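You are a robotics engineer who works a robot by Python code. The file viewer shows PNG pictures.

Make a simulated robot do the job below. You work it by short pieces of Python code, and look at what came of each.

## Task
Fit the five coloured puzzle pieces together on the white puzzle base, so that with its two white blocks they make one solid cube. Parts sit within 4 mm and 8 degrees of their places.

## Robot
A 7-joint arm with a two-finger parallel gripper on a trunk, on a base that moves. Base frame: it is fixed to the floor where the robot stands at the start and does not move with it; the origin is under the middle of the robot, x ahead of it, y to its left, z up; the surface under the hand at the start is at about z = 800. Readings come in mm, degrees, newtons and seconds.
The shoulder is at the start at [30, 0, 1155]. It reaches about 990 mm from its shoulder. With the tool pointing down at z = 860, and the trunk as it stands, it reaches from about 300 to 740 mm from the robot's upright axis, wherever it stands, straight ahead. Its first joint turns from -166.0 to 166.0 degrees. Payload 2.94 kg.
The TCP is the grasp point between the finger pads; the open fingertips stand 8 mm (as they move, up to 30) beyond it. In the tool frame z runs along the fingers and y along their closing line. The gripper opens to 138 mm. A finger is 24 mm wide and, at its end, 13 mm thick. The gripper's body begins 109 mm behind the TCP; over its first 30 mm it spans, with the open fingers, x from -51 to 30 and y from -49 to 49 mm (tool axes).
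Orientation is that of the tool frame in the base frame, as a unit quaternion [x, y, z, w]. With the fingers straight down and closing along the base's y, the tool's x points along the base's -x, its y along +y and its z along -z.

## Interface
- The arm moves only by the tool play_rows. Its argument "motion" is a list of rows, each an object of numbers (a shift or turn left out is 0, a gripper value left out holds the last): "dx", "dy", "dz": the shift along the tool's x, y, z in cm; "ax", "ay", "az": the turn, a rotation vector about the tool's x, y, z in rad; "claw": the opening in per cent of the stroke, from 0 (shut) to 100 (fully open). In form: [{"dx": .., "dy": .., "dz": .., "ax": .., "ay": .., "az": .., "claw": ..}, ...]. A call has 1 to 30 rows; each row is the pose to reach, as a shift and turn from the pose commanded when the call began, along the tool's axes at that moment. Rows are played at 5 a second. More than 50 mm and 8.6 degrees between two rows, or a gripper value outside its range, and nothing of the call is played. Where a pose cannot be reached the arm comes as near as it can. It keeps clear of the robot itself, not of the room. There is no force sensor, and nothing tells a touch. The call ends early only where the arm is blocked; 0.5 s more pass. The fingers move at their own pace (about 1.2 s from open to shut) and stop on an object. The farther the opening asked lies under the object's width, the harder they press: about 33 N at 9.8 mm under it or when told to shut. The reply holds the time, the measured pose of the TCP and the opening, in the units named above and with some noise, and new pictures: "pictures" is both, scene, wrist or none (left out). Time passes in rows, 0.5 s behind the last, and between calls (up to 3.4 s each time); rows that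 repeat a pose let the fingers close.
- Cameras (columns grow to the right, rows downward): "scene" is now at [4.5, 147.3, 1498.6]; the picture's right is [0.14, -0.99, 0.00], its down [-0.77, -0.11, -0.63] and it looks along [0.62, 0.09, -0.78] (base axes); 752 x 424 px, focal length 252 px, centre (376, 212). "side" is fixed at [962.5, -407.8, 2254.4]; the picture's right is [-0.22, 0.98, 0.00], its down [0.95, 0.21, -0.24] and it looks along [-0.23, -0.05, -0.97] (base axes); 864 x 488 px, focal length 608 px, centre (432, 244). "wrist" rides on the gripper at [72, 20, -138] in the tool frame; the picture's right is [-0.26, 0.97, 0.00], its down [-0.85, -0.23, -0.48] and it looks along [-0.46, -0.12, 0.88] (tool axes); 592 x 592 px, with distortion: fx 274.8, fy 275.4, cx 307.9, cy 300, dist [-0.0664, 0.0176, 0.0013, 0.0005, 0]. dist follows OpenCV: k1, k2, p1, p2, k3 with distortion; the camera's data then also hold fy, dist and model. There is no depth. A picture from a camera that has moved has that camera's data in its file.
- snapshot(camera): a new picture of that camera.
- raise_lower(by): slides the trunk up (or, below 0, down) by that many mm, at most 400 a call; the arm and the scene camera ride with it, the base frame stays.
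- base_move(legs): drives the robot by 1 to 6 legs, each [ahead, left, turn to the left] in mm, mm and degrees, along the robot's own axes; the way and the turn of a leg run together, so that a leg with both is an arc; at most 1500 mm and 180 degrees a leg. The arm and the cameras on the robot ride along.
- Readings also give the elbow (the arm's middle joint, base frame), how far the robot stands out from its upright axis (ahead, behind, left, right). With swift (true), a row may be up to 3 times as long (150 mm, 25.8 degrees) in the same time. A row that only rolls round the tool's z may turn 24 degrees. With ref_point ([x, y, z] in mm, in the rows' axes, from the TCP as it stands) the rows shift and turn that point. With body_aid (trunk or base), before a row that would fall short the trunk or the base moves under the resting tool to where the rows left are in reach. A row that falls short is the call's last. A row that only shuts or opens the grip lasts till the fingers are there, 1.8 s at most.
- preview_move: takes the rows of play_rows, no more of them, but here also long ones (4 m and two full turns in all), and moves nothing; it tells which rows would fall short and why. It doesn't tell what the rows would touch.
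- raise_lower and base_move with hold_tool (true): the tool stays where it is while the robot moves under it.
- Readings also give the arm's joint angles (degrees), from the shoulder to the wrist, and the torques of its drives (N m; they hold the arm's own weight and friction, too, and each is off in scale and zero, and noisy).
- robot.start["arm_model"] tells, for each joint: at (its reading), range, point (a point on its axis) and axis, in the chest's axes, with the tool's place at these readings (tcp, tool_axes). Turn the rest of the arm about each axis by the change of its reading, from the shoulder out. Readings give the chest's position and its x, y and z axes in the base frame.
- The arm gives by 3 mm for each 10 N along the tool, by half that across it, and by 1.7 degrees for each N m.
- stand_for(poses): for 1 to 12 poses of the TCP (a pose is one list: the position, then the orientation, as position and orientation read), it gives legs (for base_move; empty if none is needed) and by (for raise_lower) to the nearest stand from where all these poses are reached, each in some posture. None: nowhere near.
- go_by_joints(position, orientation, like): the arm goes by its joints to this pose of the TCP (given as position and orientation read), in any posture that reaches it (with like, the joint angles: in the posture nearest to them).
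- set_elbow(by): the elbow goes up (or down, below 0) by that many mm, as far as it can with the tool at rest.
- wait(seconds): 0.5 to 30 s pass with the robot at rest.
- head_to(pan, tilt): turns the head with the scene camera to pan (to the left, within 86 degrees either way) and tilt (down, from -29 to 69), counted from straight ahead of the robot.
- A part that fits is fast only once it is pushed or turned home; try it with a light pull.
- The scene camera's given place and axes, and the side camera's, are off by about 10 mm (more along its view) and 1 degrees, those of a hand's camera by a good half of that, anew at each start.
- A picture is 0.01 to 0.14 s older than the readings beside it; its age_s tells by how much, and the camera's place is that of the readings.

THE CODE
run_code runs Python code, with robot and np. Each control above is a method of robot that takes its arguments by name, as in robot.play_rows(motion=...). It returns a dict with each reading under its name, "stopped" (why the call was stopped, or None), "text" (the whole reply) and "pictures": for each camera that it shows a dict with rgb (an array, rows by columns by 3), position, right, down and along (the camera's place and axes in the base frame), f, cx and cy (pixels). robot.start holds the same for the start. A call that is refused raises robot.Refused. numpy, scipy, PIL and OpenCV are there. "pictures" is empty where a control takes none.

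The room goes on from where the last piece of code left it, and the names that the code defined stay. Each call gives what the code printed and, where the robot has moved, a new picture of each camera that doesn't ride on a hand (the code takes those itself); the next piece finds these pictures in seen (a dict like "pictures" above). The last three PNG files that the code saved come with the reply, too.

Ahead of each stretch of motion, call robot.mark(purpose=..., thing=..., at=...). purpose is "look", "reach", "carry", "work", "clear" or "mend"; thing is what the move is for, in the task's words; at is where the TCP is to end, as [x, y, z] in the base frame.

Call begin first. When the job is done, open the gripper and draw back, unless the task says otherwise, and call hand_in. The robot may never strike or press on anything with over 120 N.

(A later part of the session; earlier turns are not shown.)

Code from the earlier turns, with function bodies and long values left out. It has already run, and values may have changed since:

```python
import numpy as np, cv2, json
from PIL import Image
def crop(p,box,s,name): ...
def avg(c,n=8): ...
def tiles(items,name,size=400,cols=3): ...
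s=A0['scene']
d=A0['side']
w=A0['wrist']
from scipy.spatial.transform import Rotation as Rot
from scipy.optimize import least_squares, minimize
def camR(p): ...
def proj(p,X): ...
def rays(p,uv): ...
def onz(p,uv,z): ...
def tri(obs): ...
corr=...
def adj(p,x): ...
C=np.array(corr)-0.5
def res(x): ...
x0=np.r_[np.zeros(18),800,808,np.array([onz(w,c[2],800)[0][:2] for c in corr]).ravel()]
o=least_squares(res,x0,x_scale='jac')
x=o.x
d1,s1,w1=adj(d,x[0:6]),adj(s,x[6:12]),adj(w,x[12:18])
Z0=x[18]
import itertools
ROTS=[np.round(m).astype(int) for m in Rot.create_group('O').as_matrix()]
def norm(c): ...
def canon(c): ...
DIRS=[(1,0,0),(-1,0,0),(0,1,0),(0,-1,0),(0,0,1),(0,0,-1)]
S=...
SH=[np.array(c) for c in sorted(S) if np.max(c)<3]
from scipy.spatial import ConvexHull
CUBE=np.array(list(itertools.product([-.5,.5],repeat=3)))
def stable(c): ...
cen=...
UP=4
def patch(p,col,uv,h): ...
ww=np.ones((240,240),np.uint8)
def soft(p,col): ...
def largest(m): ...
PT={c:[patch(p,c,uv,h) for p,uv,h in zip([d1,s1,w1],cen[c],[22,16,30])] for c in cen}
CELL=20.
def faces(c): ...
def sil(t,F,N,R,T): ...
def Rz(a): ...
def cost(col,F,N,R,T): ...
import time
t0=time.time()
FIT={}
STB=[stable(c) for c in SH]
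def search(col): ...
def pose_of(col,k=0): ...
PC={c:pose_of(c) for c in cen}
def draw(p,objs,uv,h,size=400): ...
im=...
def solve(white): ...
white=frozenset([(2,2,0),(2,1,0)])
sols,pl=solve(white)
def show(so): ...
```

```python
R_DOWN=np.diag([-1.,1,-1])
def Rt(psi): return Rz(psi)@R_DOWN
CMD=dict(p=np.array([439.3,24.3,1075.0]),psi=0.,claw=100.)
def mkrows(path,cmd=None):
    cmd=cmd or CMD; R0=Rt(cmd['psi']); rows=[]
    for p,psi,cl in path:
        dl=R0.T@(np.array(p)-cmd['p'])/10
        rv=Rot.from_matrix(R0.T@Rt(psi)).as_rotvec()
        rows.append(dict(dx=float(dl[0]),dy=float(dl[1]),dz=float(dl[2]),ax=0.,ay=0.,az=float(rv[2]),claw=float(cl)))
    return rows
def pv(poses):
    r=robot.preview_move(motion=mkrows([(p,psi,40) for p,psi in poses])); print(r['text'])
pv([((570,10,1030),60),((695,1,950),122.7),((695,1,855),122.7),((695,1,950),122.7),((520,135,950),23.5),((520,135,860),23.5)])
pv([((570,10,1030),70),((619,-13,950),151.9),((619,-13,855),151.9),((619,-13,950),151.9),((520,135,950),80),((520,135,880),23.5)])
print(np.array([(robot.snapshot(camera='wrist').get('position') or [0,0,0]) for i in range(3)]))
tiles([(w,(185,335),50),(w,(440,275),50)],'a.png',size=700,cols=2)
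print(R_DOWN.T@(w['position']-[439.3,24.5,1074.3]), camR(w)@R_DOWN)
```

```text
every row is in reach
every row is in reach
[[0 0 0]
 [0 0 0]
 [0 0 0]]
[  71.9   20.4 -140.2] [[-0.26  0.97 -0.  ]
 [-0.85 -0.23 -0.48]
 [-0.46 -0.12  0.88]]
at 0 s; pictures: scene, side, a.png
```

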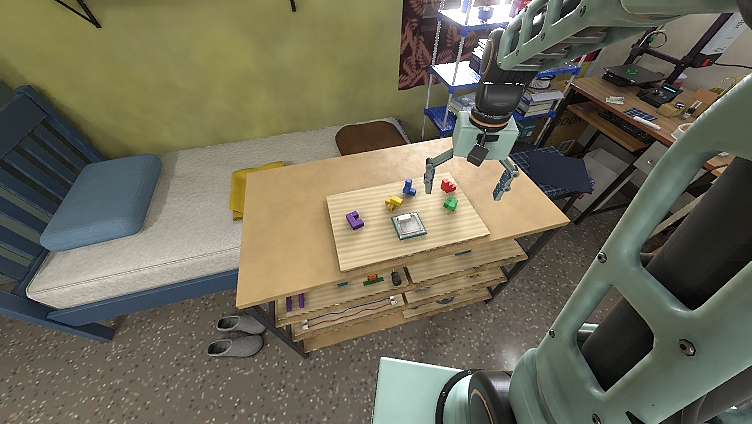

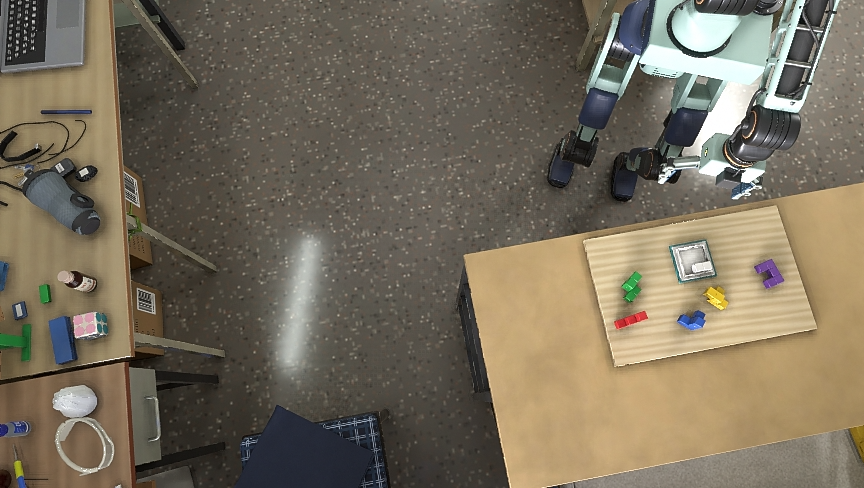

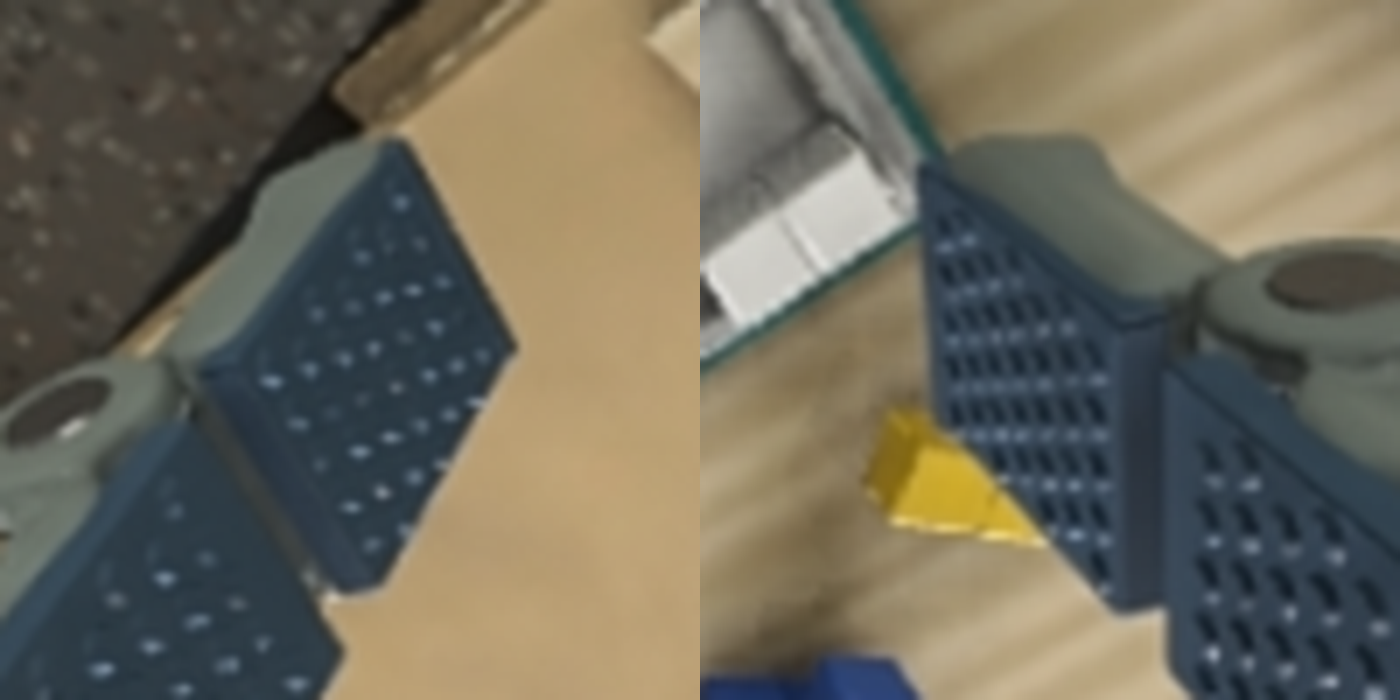

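```python
TC0=np.array([72,20,-138.]); RC0=camR(w)@R_DOWN
wt=dict(w); wt['position']=TC0; wt['right'],wt['down'],wt['along']=RC0
print(proj(wt,[(12,-69,8),(-12,-69,8),(12,69,8),(-12,69,8)]))
print(np.array([(192.9,305.3),(208.9,334.6),(421.4,248.6),(423.1,283.6)])-.5)
print(camR(w), RC0)
LOG=[]; VIEWS=[]
def ease(n):
    t=np.arange(1,n+1)/n; return t*t*(3-2*t)*.6+t*.4
def line(p1,psi1,claw1=None,n=None,cmd=None,vmax=40,wmax=8.3):
    cmd=cmd or CMD; p0=cmd['p']; p1=np.array(p1,float); claw1=cmd['claw'] if claw1 is None else claw1
    if n is None: n=int(np.ceil(max(np.linalg.norm(p1-p0)/vmax,abs(psi1-cmd['psi'])/wmax)*1.3))+0
    n=max(n,1)
    return [(p0+(p1-p0)*t,cmd['psi']+(psi1-cmd['psi'])*t,cmd['claw']+(claw1-cmd['claw'])*min(1,t*1.3)) for t in ease(n)]
def play(path,look=True,n=6):
    r=robot.play_rows(motion=mkrows(path),pictures='none')
    CMD.update(p=np.array(path[-1][0],float),psi=float(path[-1][1]),claw=float(path[-1][2]))
    Rm=Rot.from_quat(r['orientation']).as_matrix()
    print('t',r['t'],'stopped',r['stopped'],'cmd',CMD['p'],round(CMD['psi'],2),'meas',r['position'],'drot',np.degrees(Rot.from_matrix(Rm@Rt(CMD['psi']).T).as_rotvec()),'w',r['width'])
    print('  q',r['joint angles'],'tau',r['joint torques'],'chest',r['chest position'])
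    ex=[l for l in r['text'].split('\n') if l.split(':')[0] not in robot.start]
    if ex: print(ex)
    LOG.append(r)
    if look:
        v=avg('wrist',n); v['read']=r; v['cmd']=dict(CMD); VIEWS.append(v)
        Rtool=camR(v).T@RC0; ptool=v['position']-Rtool@TC0
        v['Rtool']=Rtool; v['ptool']=ptool
        print('  view',len(VIEWS)-1,'tool from cam',ptool,np.degrees(Rot.from_matrix(Rtool@Rt(CMD['psi']).T).as_rotvec()))
        return v
w['Rtool']=camR(w).T@RC0; w['ptool']=w['position']-w['Rtool']@TC0; VIEWS.append(w)
CMD['p']=w['ptool'].copy(); print(CMD)
robot.mark(purpose='reach',thing='red puzzle piece',at=[696,1,858])
v=play(line([590,10,985],68,claw1=38))
crop(v,(0,0,592,592),2,'a.png')
```

```text
[[193.58 303.  ]
 [210.01 334.02]
 [421.67 245.8 ]
 [424.67 283.85]]
[[192.4 304.8]
 [208.4 334.1]
 [420.9 248.1]
 [422.6 283.1]]
[[ 0.26  0.97  0.  ]
 [ 0.85 -0.23  0.48]
 [ 0.46 -0.12 -0.88]] [[-0.26  0.97 -0.  ]
 [-0.85 -0.23 -0.48]
 [-0.46 -0.12  0.88]]
{'p': array([ 439.4,   24.9, 1076.5]), 'psi': 0.0, 'claw': 100.0}
t 2.6 stopped None cmd [590.  10. 985.] 68.0 meas [587.6, 9.0, 983.0] drot [ 0.32 -0.06  0.08] w 52.1
  q [3.9, 38.0, 6.9, 85.3, -4.7, 56.9, -63.9] tau [0.18, -16.29, 0.41, -6.82, 0.09, -0.09, 0.0] chest [0.1, 0.5, 1155.9]
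["joints allow a turn about the tool's z of: [270.0, -140.0]"]
wrist 5.598551854398997 [0. 0. 0.]
  view 1 tool from cam [589.44   8.33 983.46] [ 0.28  0.04 -0.01]
at 3 s; pictures: scene, side, a.png
```

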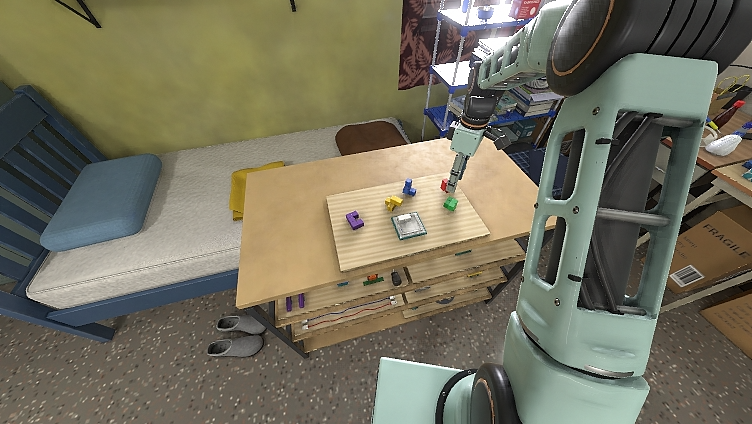

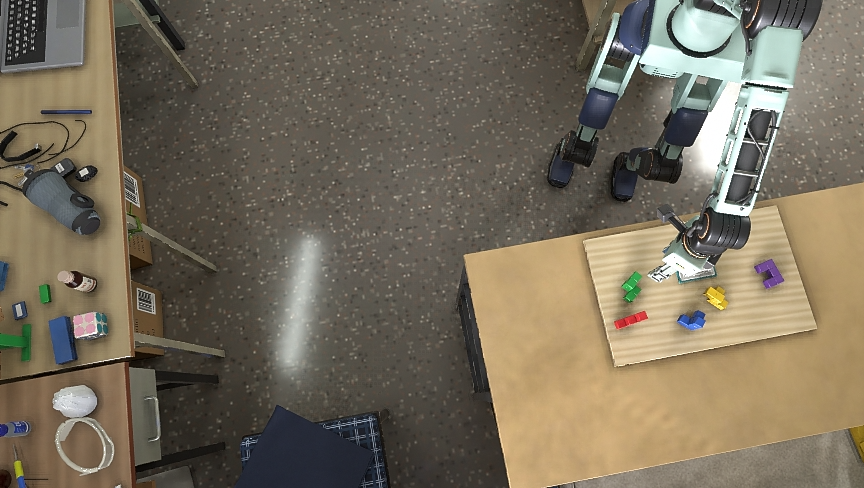

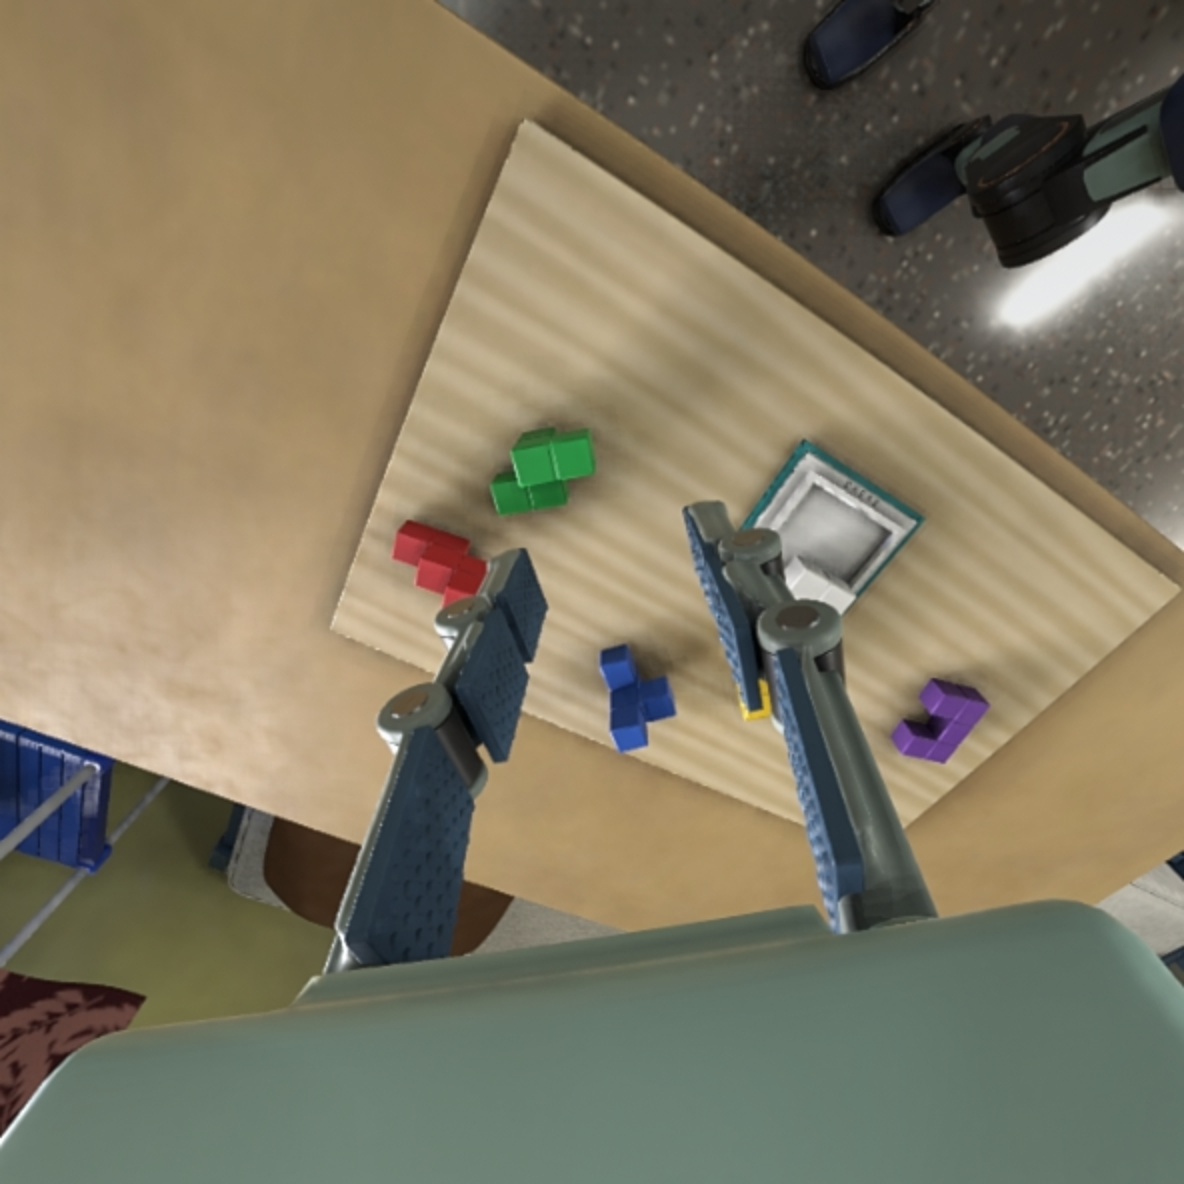

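```python
for z in (24,26,28,30): print(z,proj(wt,[(12,-26,z),(-12,-26,z),(12,26,z)]).ravel())
print(np.array([(526,548),(548,604),(684,509)]).ravel()/2-.5)
v1=VIEWS[1]
tiles([(v1,(255,300),40),(v1,(360,275),40),(v1,(415,265),56)],'b.png',size=500)
def world(ob,cell): return ob['T']+ob['R']@((np.array(cell,float)-ob['cells'].mean(0))*CELL)
g=world(PC['red'],(0,1.4,1)); print(g)
v=play(line([g[0],g[1],915],122.7))
crop(v,(0,0,592,592),2,'a.png')
```

```text
24 [262.97 275.45 274.78 306.85 342.51 255.12]
26 [263.42 274.22 275.09 305.4  342.15 254.06]
28 [263.85 273.01 275.39 303.97 341.79 253.01]
30 [264.28 271.83 275.68 302.57 341.45 251.99]
[262.5 273.5 273.5 301.5 341.5 254. ]
[696.72  -0.83 831.21]
t 4.9 stopped None cmd [696.72  -0.83 915.  ] 122.7 meas [697.2, -3.0, 913.6] drot [ 0.21  0.15 -0.09] w 52.1
  q [7.7, 62.7, 17.5, 52.0, -16.6, 67.4, -115.5] tau [0.11, -19.98, 1.61, -7.13, 0.08, -0.13, -0.01] chest [0.1, 0.5, 1155.9]
["joints allow a turn about the tool's z of: [310.0, -60.0]"]
wrist 5.335795539074052 [0. 0. 0.]
  view 2 tool from cam [697.38  -2.07 914.87] [ 0.08  0.17 -0.11]
at 5 s; pictures: scene, side, b.png, a.png
```

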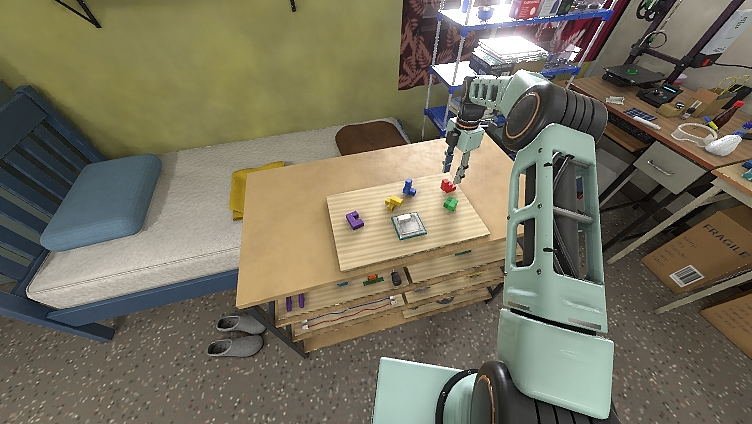

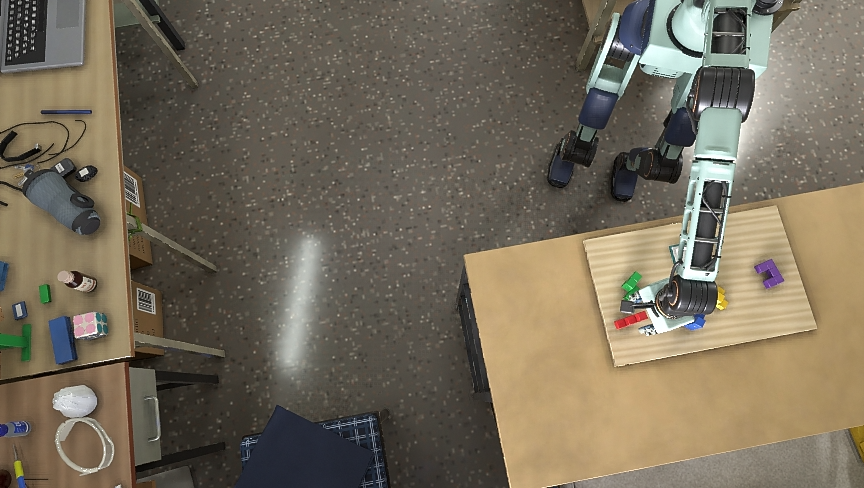

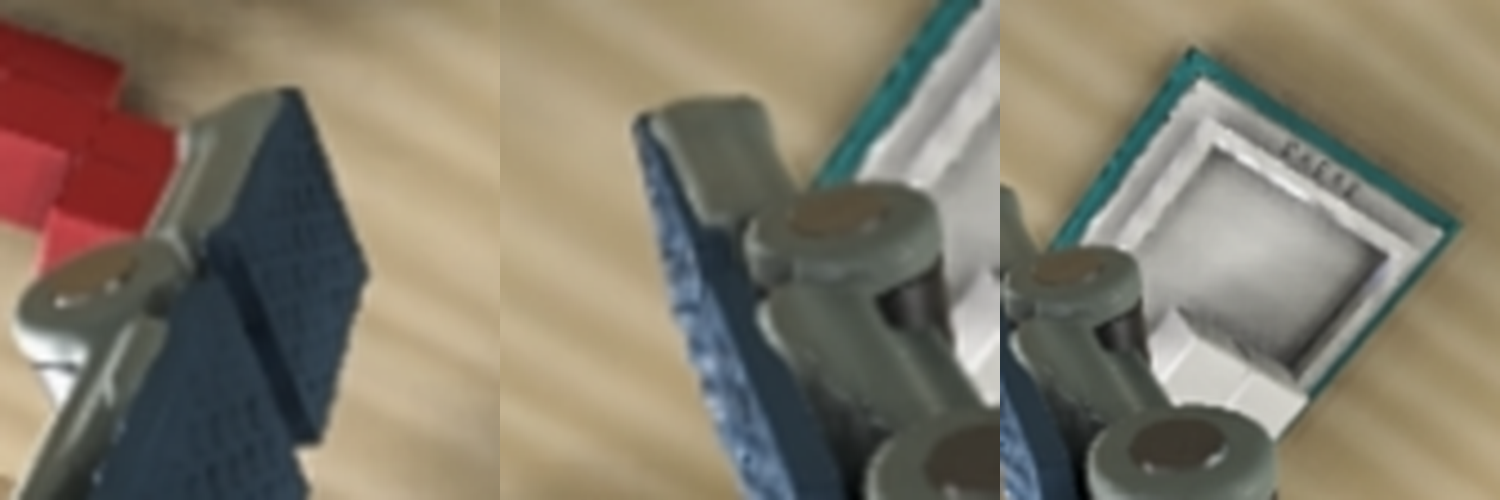

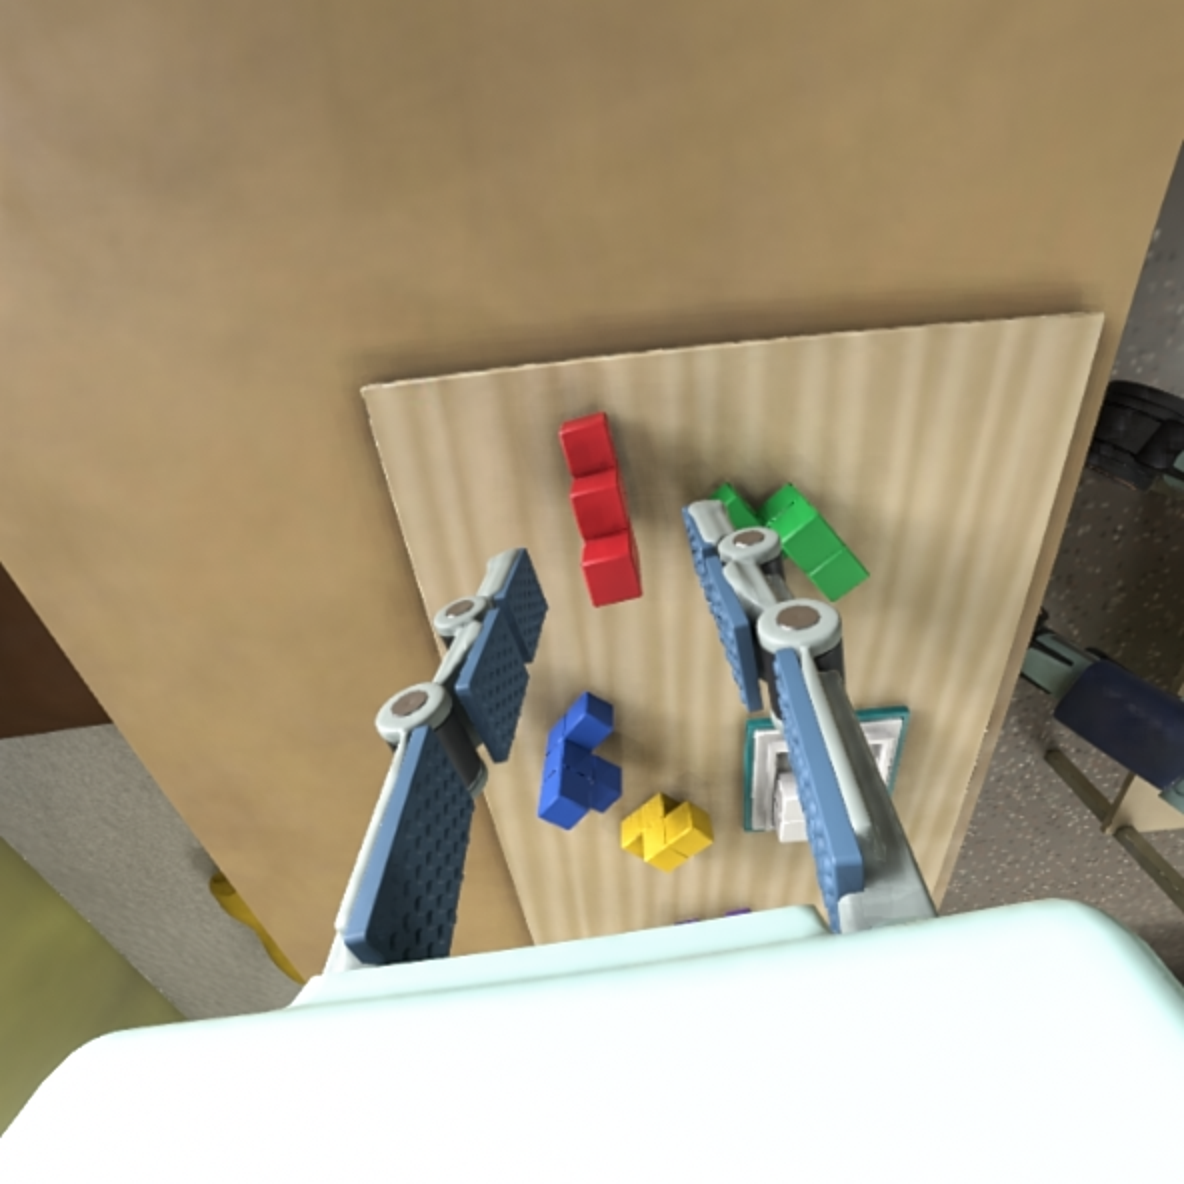

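```python
from scipy.ndimage import map_coordinates, gaussian_filter
def edges_of(cells):
    cs=set(map(tuple,np.array(cells).tolist())); E=[]
    for ax in range(3):
        a1,a2=(ax+1)%3,(ax+2)%3; e=np.eye(3,dtype=int); done=set()
        for c in cs:
            for s1 in(-1,1):
                for s2 in(-1,1):
                    m=np.array(c)+.5*s1*e[a1]+.5*s2*e[a2]
                    if tuple(m) in done: continue
                    done.add(tuple(m))
                    occ={(i,j):tuple(np.round(m+.5*i*e[a1]+.5*j*e[a2]).astype(int).tolist()) in cs for i in(-1,1) for j in(-1,1)}
                    n=sum(occ.values())
                    if n==1:
                        i,j=[k for k in occ if occ[k]][0]; E.append((m,e[ax]*1.,-i*e[a1]*1.,-j*e[a2]*1.,1))
                    elif n==3:
                        i,j=[k for k in occ if not occ[k]][0]; E.append((m,e[ax]*1.,i*e[a1]*1.,j*e[a2]*1.,-1))
    return E
def hits(O,X,lo,hi):
    D=X-O; D=np.where(np.abs(D)<1e-9,1e-9,D)
    t1=(lo-O)/D; t2=(hi-O)/D
    tn=np.minimum(t1,t2).max(1); tf=np.maximum(t1,t2).min(1)
    return (tn<tf)&(tn<1)&(tf>0)
def grip_boxes(wd):
    B=[]; tip=30-22*(wd/138)**2.1; h=wd/2
    for sg in(-1,1):
        for (y0,y1,xx,z0,z1) in [(h-1,h+15,13,tip-30,tip+1),(h-1,h+19,15.5,tip-38,tip-20),(h-1,h+23,16,tip-80,tip-30),(min(h,22)-2,max(h+22,45),17,-110,tip-65)]:
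            ys=sorted([sg*y0,sg*y1]); B.append((np.array([-xx,ys[0],z0]),np.array([xx,ys[1],z1])))
    return B
GEO=dict(he=np.zeros(6),cell=20.,g=0.2,r=0.6,Z0=Z0)
def toolpose(v,dx=None):
    dx=v.get('dx',np.zeros(6)) if dx is None else dx
    return Rot.from_rotvec(dx[:3]).as_matrix()@v['Rtool'], v['ptool']+dx[3:]
def cam(v,he=None,dx=None):
    he=GEO['he'] if he is None else he
    Rw,pw=toolpose(v,dx); Rc=Rot.from_rotvec(he[:3]).as_matrix()@RC0
    q=dict(v); q['position']=pw+Rw@(TC0+he[3:]); q['right'],q['down'],q['along']=Rc@Rw.T
    q['Rw'],q['pw']=Rw,pw; return q
def prep(v):
    if 'f32' not in v: v['f32']=v['rgb'].astype(np.float32)
    return v['f32']
def measure(c,ob,others,rng=2.5,wd=None,step=(-.3,-.1,.1,.3),minq=10):
    # returns local samples and measured image points
    img=prep(c); E=edges_of(ob['cells']); mu=ob['cells'].mean(0); cell=GEO['cell']
    Ol=ob['R'].T@(c['position']-ob['T']); S=[]
    for m,t,n1,n2,kind in E:
        for s_ in step:
            L=m-mu+s_*t; vd=Ol-L*cell; vd/=np.linalg.norm(vd)
            a,b=vd@n1,vd@n2
            if kind==1:
                if a<0 and b<0: continue
                if a>0 and b>0:
                    if min(a,b)<.15: continue
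                    typ=1; nn=(n1+n2)/2**.5
                else:
                    typ=0; nn=np.cross(t,vd); nn/=np.linalg.norm(nn); nn*=np.sign(nn@(n1+n2))
                    if max(a,b)<.15 : continue
                S.append((L,t,-(n1+n2),nn-(n1+n2),typ,n1+n2))
            elif a>.15 and b>.15: S.append((L,t,-(n1+n2),np.zeros(3),2,n1+n2))
    L,Tn,Gv,Rv,typ,out=[np.array(z) for z in zip(*S)]
    Xl=L*cell+Gv*GEO['g']+Rv*GEO['r']; X=Xl@ob['R'].T+ob['T']
    Xo=(L*cell+out*.3)@ob['R'].T+ob['T']; ok=np.ones(len(X),bool)
    for o2 in [ob]+others:
        O2=o2['R'].T@(c['position']-o2['T']); X2=(Xo-o2['T'])@o2['R']; mg=0 if o2 is ob else 1.0
        for cc in (o2['cells']-o2['cells'].mean(0))*cell: ok&=~hits(O2,X2,cc-cell/2-mg,cc+cell/2+mg)
    uv=proj(c,X)
    if wd is not None:
        Ot=c['Rw'].T@(c['position']-c['pw']); Xt=(Xo-c['pw'])@c['Rw']
        for lo,hi in grip_boxes(wd): ok&=~hits(Ot,Xt,lo,hi)
        ok&=uv[:,1]<445+np.clip(400-uv[:,0],0,400)*.13
    ok&=(uv>6).all(1)&(uv[:,0]<img.shape[1]-6)&(uv[:,1]<img.shape[0]-6)
    if ok.sum()==0: return None
    tg=proj(c,X+Tn@ob['R'].T)-uv; tl=np.linalg.norm(tg,axis=1); tg/=tl[:,None]; ok&=tl>.25; nr=np.c_[-tg[:,1],tg[:,0]]
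    ss=np.arange(-rng-.5,rng+.51,.125)
    prof=0
    for o_ in(-1,0,1):
        pts=uv[:,None]+ss[None,:,None]*nr[:,None]+o_*tg[:,None]*np.minimum(tl*1.3,1.5)[:,None,None]
        prof=prof+np.stack([map_coordinates(img[...,k],[pts[...,1],pts[...,0]],order=3,mode='nearest') for k in range(3)],-1)/3
    gr=np.linalg.norm(prof[:,8:]-prof[:,:-8],axis=2); sc=ss[4:-4]
    k=np.argmax(gr*np.exp(-.5*(sc/(rng*.9))**2),1)
    for it in range(6):
        ii=np.arange(len(k)); kp=np.clip(k+1,0,len(sc)-1); km=np.clip(k-1,0,len(sc)-1)
        k=np.where(gr[ii,kp]>gr[ii,k],kp,np.where(gr[ii,km]>gr[ii,k],km,k))
    q=gr[np.arange(len(k)),k]; ok&=(q>minq)&(k>0)&(k<len(sc)-1)
    if ok.sum()<3: return None
    pm=uv+sc[k][:,None]*nr
    wt_=np.where(typ==0,1.,.5)*np.clip(q/30,.3,1)
    return dict(L=L[ok],G=Gv[ok],Rv=Rv[ok],pm=pm[ok],nr=nr[ok],w=wt_[ok],typ=typ[ok])
def eres(c,R,T,M,cell,g,r):
    X=(M['L']*cell+M['G']*g+M['Rv']*r)@R.T+T
    return ((proj(c,X)-M['pm'])*M['nr']).sum(1)
def hb(ob): return (ob['cells'].mean(0)[2]-ob['cells'][:,2].min()+.5)
w['read']=robot.start
FING=[(0,(12,-69,None),(192.4,304.8)),(0,(-12,-69,None),(208.4,334.1)),(0,(12,69,None),(420.9,248.1)),(0,(-12,69,None),(422.6,283.1)),
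      (1,(12,-26.05,None),(261.9,273.6)),(1,(-12,-26.05,None),(273.6,303.0)),(1,(12,26.05,None),(341.0,253.6))]
def bundle(pairs,iters=(4,2.5,1.5,1.5),fing=True):
    vs=sorted({i for i,c in pairs}); cs=sorted({c for i,c in pairs})
    for rng in iters:
        Ms=[]
        for i,c in pairs:
            M=measure(cam(VIEWS[i]),PC[c],[PC[o] for o in PC if o!=c],rng,VIEWS[i]['read']['width'])
            if M is not None: Ms.append((i,c,M))
        x0=np.r_[GEO['he'],GEO['cell'],GEO['g'],GEO['r'],GEO['Z0'],8,27,12,np.concatenate([VIEWS[i].get('dx',np.zeros(6)) for i in vs]),np.concatenate([np.r_[PC[c]['T'][:2],PC[c]['yaw']] for c in cs])]
        def un(x):
            dv={i:x[13+6*k:19+6*k] for k,i in enumerate(vs)}; o=13+6*len(vs)
            pp={c:(Rz(x[o+3*k+2]),np.r_[x[o+3*k:o+3*k+2],x[9]+hb(PC[c])*x[6]-x[7]],x[o+3*k+2]) for k,c in enumerate(cs)}
            return dv,pp
        def f(x):
            dv,pp=un(x); cams={i:cam(VIEWS[i],x[:6],dv[i]) for i in vs}; r=[]
            for i,c,M in Ms:
                e=eres(cams[i],pp[c][0],pp[c][1],M,x[6],x[7],x[8])*M['w']/.4
                r.append(np.sign(e)*np.sqrt(np.log1p(e*e)))
            ct=cam(dict(w,Rtool=np.eye(3),ptool=np.zeros(3),dx=np.zeros(6)),x[:6])
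            r.append(np.concatenate([(proj(ct,(np.sign(a)*x[12],b,x[10+k]))[0]-uv)/.6 for k,(a,b,_),uv in FING]))
            r.append(x[:6]/np.r_[[.01]*3,[4]*3]); r.append([(x[6]-20)/.5,(x[7]-.2)/.3,(x[8]-.6)/.5,(x[10]-8)/1,(x[12]-12)/.5])
            for i in vs: r.append(dv[i]/np.r_[[.0012]*3,[.5]*3])
            return np.concatenate(r)
        o=least_squares(f,x0,x_scale='jac',max_nfev=25); x=o.x; dv,pp=un(x)
        GEO.update(he=x[:6],cell=x[6],g=x[7],r=x[8],Z0=x[9])
        for i in vs: VIEWS[i]['dx']=dv[i]
        for c in cs: PC[c].update(R=pp[c][0],T=pp[c][1],yaw=pp[c][2])
    sd=np.sqrt(np.diag(np.linalg.inv(o.jac.T@o.jac)))
    print('he',np.degrees(x[:3]),x[3:6],'sd',np.degrees(sd[:3]),sd[3:6]); print('cell g r Z0 tips',x[6:13],sd[6:13])
    for i in vs: print(' view',i,np.degrees(dv[i][:3]),dv[i][3:])
    for c in cs: print(' ',c,PC[c]['T'],round(PC[c]['yaw'],2),[(i,len(M['w']),round(float(np.median(np.abs(eres(cam(VIEWS[i]),PC[c]['R'],PC[c]['T'],M,x[6],x[7],x[8])))),2)) for i,c2,M in Ms if c2==c])
t0=time.time()
pairs=[(i,c) for i in range(3) for c in PC if (i,c) not in [(1,'yellow'),(2,'purple')]]
GEO['he']=np.zeros(6)
def ov(i,cols,h=40,size=400):
    c=cam(VIEWS[i]); return [draw(c,[PC[k]],tuple(np.round(proj(c,PC[k]['T'])[0]).astype(int)),h,size) for k in cols]
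Image.fromarray(np.vstack([np.hstack(ov(i,list(PC),50 if i else 30,300)) for i in range(3)])).save('a.png')
bundle(pairs,iters=(6,4,2.5,1.5,1.5)); print(time.time()-t0)
CELL=GEO['cell']
Image.fromarray(np.vstack([np.hstack(ov(i,list(PC),50 if i else 30,300)) for i in range(3)])).save('b.png')
```

```text
he [ 0.82 -0.28 -0.12] [2.31 0.68 1.36] sd [0.08 0.09 0.11] [0.32 0.35 1.04]
cell g r Z0 tips [ 19.81   0.42   0.81 813.2    7.91  28.54  11.43] [0.08 0.09 0.31 1.33 0.97 1.17 0.15]
 view 0 [ 0.01  0.07 -0.01] [-0.25  0.06 -0.52]
 view 1 [ 0.02 -0.02 -0.06] [ 0.15 -0.1   0.32]
 view 2 [0.04 0.02 0.07] [0.09 0.04 0.2 ]
  blue [672.57 138.43 838.53] -18.79 [(1, 71, 0.24), (2, 75, 0.27)]
  green [622.26 -10.08 830.61] -27.74 [(0, 48, 0.24), (1, 56, 0.25), (2, 29, 0.13)]
  purple [514.7  308.12 822.69] 36.72 [(0, 90, 0.24), (1, 53, 0.13)]
  red [700.63  -0.79 838.53] 31.4 [(0, 78, 0.13), (1, 46, 0.25), (2, 52, 0.19)]
  yellow [602.09 187.04 830.61] -23.33 [(0, 23, 0.38), (2, 72, 0.19)]
20.615292072296143
at 5 s; pictures: a.png, b.png
```

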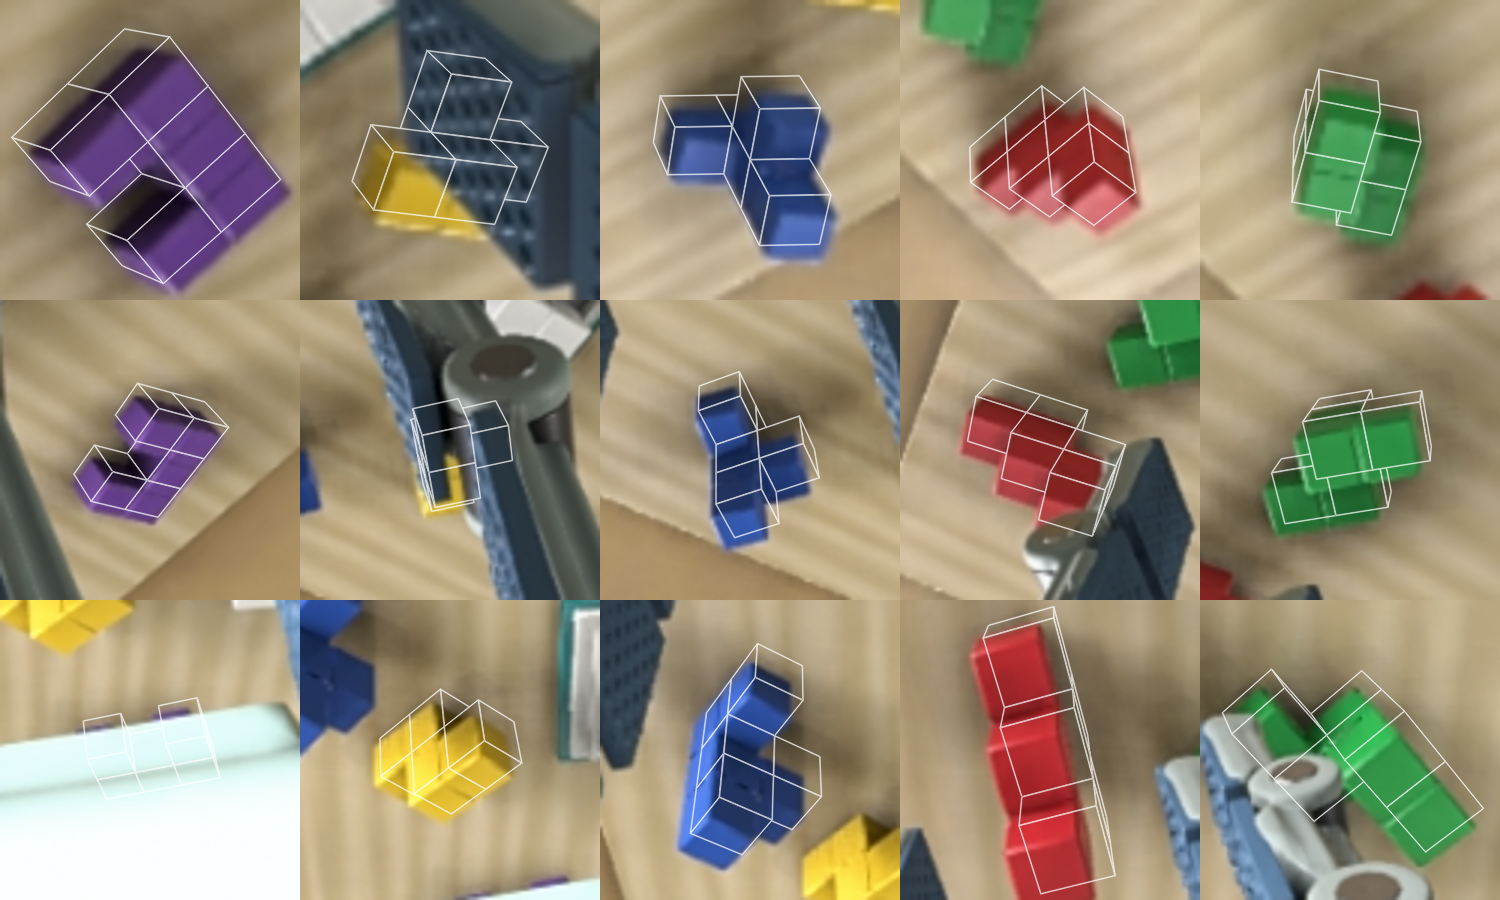

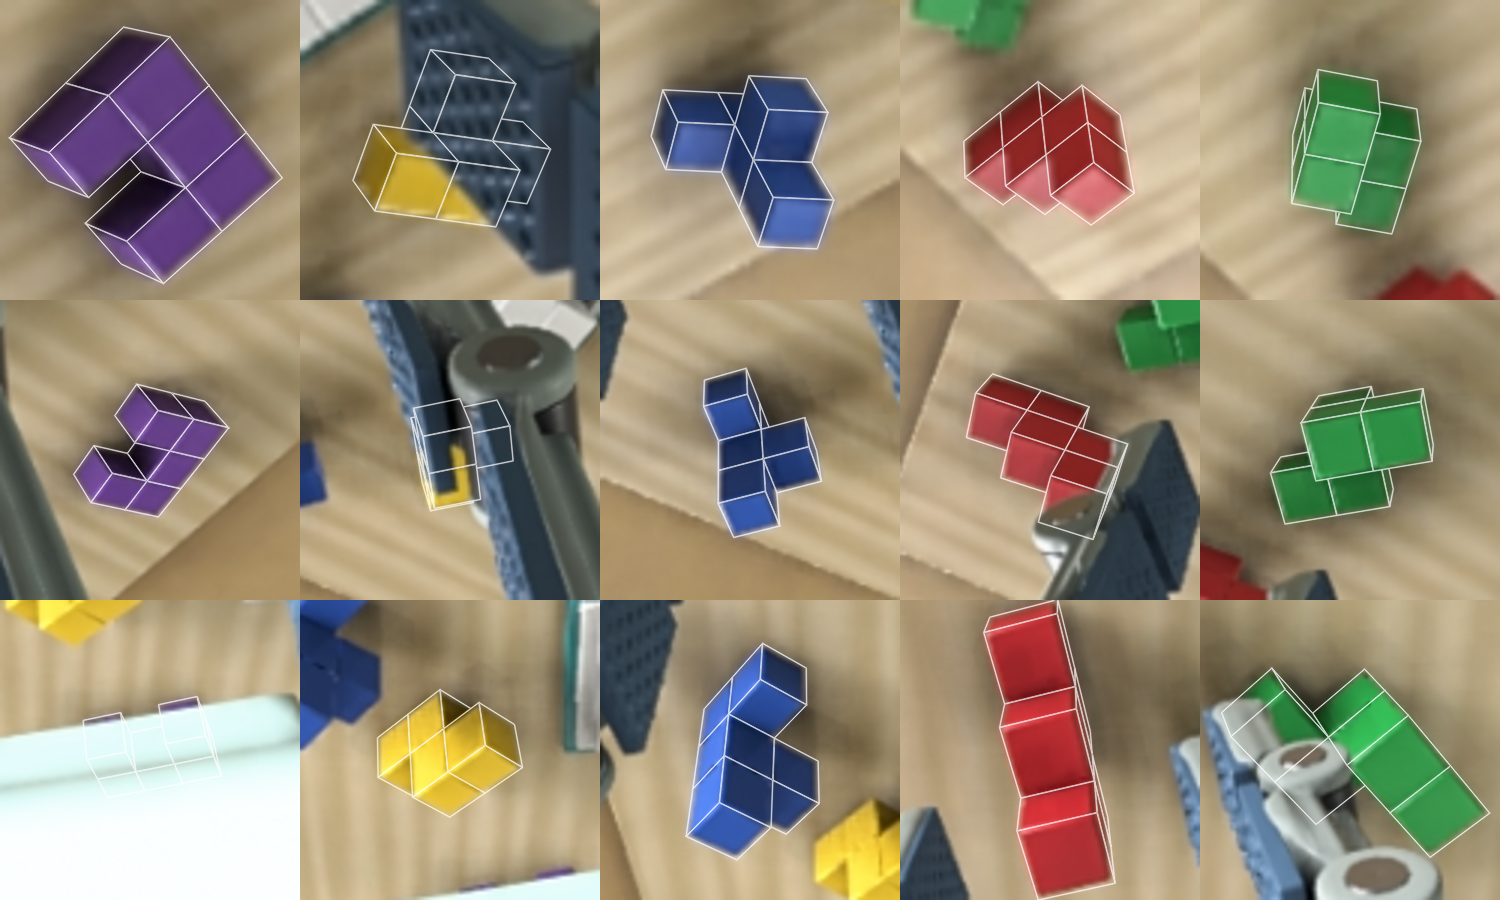

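```python
def err_now():
    v=VIEWS[-1]; R_,p_=toolpose(v); return p_-v['cmd']['p']
g=world(PC['red'],(0,1.4,1)); e=err_now(); print(g,e)
tgt=np.r_[g[:2]-e[:2]*.8,869]
robot.mark(purpose='reach',thing='red puzzle piece',at=tgt.tolist())
path=line(tgt,PC['red']['yaw']+90,claw1=26,n=5)
path+=[(tgt,path[-1][1],6)]
v=play(path)
crop(v,(190,150,430,390),4,'a.png')
```

```text
[698.57   2.59 842.5 ] [ 0.76 -1.2   0.07]
t 6.9 stopped None cmd [697.96   3.55 869.  ] 121.4 meas [697.9, 3.0, 868.1] drot [ 0.21  0.14 -0.12] w 19.8
  q [7.0, 66.6, 16.7, 52.0, -17.0, 63.5, -113.6] tau [0.02, -19.67, 1.92, -7.22, 0.12, -0.09, -0.1] chest [-0.0, 0.5, 1155.9]
["joints allow a turn about the tool's z of: [310.0, -70.0]"]
wrist 3.425198879227677 [0. 0. 0.]
  view 3 tool from cam [698.09   2.97 869.72] [ 0.13  0.16 -0.25]
at 7 s; pictures: scene, side, a.png
```

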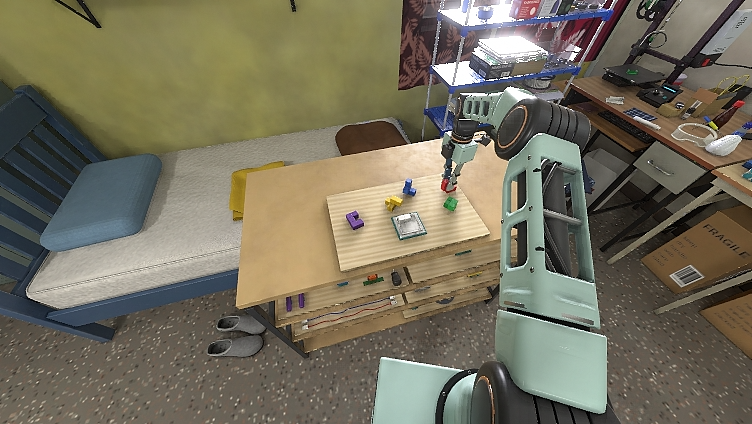

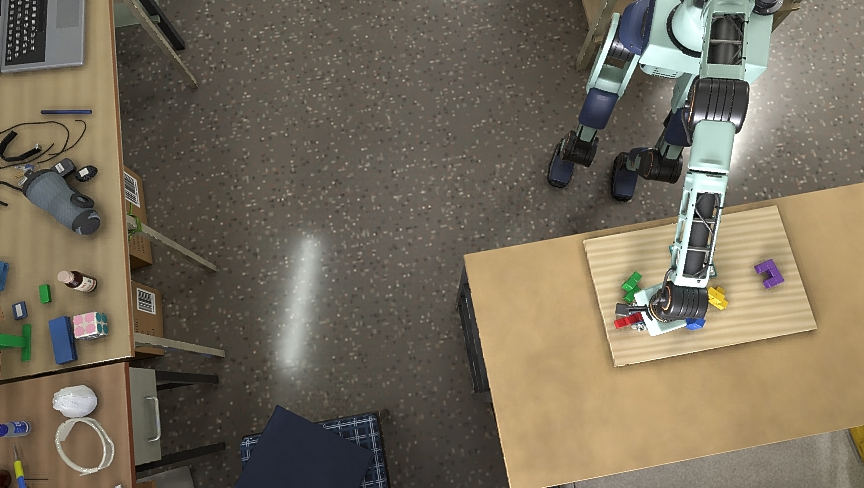

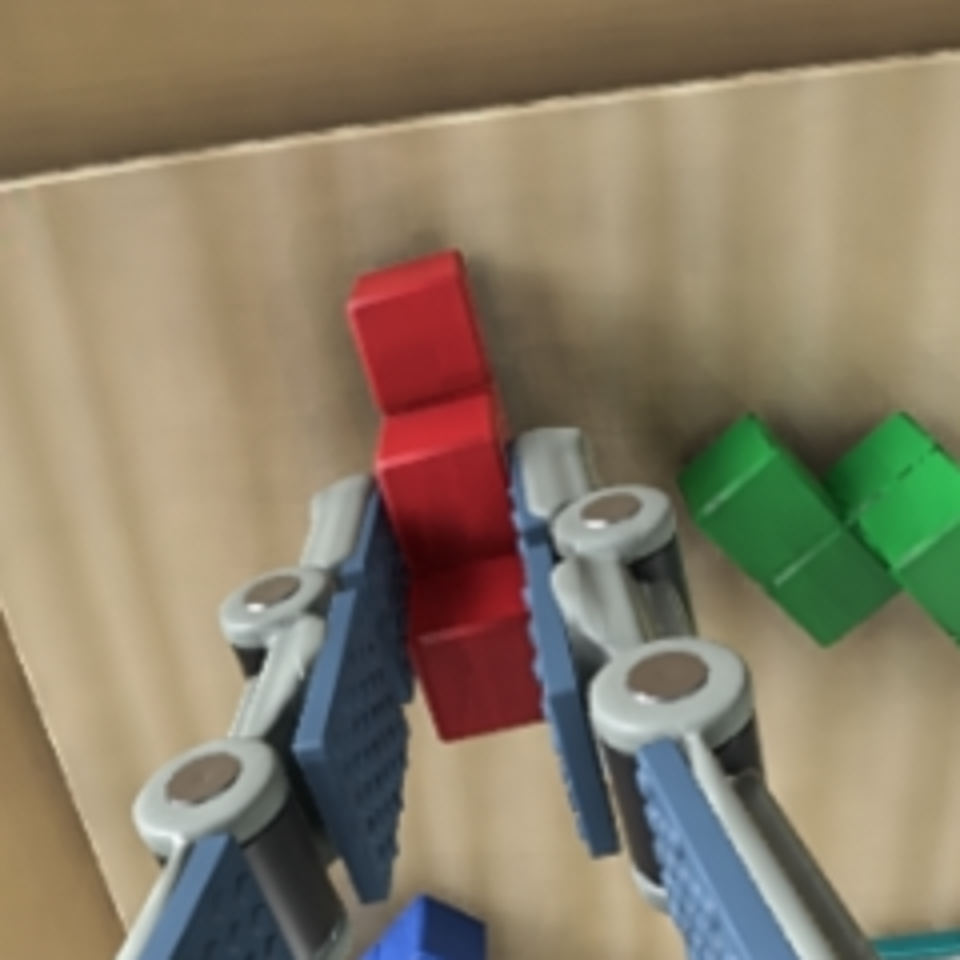

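```python
def fit1(views,ob,others,free='xyzabc',iters=(3,2,1.5,1.5),prior=(3,3,3,2,2,3),minq=10,quiet=False):
    R0,T0=ob['R'].copy(),ob['T'].copy(); ob=dict(ob); idx=['xyzabc'.index(k) for k in free]; x=np.zeros(len(idx))
    def un(x):
        y=np.zeros(6); y[idx]=x; return Rot.from_rotvec(np.radians(y[3:])).as_matrix()@R0,T0+y[:3]
    cams=[cam(v) for v in views]
    for rng in iters:
        Ms=[(c,measure(c,ob,others,rng,c['read']['width'],minq=minq)) for c in cams]; Ms=[m for m in Ms if m[1] is not None]
        def f(x):
            R,T=un(x); r=[]
            for c,M in Ms:
                e=eres(c,R,T,M,GEO['cell'],GEO['g'],GEO['r'])*M['w']/.4; r.append(np.sign(e)*np.sqrt(np.log1p(e*e)))
            return np.concatenate(r+[x/np.array(prior)[idx]])
        o=least_squares(f,x); x=o.x; ob['R'],ob['T']=un(x)
    ob['yaw']=np.degrees(np.arctan2(ob['R'][1,0],ob['R'][0,0]))
    if not quiet: print('  fit d',x,'sd',np.sqrt(np.diag(np.linalg.inv(o.jac.T@o.jac))),'T',ob['T'],'yaw',round(ob['yaw'],2),'up',np.degrees(ob['R'][:2,2]),[(len(M['w']),round(float(np.median(np.abs(eres(c,ob['R'],ob['T'],M,GEO['cell'],GEO['g'],GEO['r'])))),2)) for c,M in Ms])
    return ob
def inhand(v,ob):
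    R_,p_=toolpose(v); return dict(cells=ob['cells'],R=R_.T@ob['R'],T=R_.T@(ob['T']-p_))
def fromhand(v,h):
    R_,p_=toolpose(v); return dict(cells=h['cells'],R=R_@h['R'],T=R_@h['T']+p_)
ob=fit1([VIEWS[3]],PC['red'],[]); ob=fit1([VIEWS[3]],PC['red'],[],free='xyc')
H=inhand(VIEWS[3],ob); print(H['T'],H['R'])
def rect(c,O,yaw,z,half=60,sc=5):
    n=int(2*half*sc); a=(np.arange(n)+.5)/sc-half
    V,U=np.meshgrid(-a,-a); X=np.c_[U.ravel(),V.ravel(),np.zeros(n*n)]@Rz(yaw).T+np.r_[O[:2],z]
    uv=proj(c,X).reshape(n,n,2).astype(np.float32)
    return cv2.remap(c['rgb'],uv[...,0],uv[...,1],cv2.INTER_CUBIC)
O=np.array([523.,128.]); 
for z in (813,816,819): 
    print(z,onz(cam(VIEWS[0]),[(345,242),(397,203.5),(377.5,285.5)],z)[:,:2].ravel(), onz(cam(VIEWS[1]),[(402.3,219.7),(461.8,258.6)],z)[:,:2].ravel())
Image.fromarray(np.hstack([rect(cam(VIEWS[i]),O,23.5,822,sc=4) for i in range(3)])).save('a.png')
Image.fromarray(draw(cam(VIEWS[3]),[ob],(305,275),75,750)).save('b.png')
```

```text
fit d [-0.53  1.51 -1.55 -2.67  0.5  -0.19] sd [0.22 0.34 0.71 0.78 0.94 0.91] T [700.11   0.72 836.98] yaw 31.17 up [0.5  2.67] [(35, 0.14)]
  fit d [-0.14  0.73 -2.56] sd [0.17 0.17 0.59] T [700.49  -0.06 838.53] yaw 28.83 up [0. 0.] [(33, 0.31)]
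[ 3.94 -0.53 31.17] [[ 0.04 -1.   -0.  ]
 [-1.   -0.04  0.  ]
 [-0.    0.   -1.  ]]
813 [500.15  69.01 463.96 151.68 585.24 105.82] [499.31  68.78 462.34 154.25]
816 [499.13  68.84 463.22 150.89 583.59 105.37] [499.73  67.58 463.13 152.22]
819 [498.12  68.66 462.48 150.09 581.93 104.91] [500.15  66.39 463.91 150.19]
at 7 s; pictures: a.png, b.png
```

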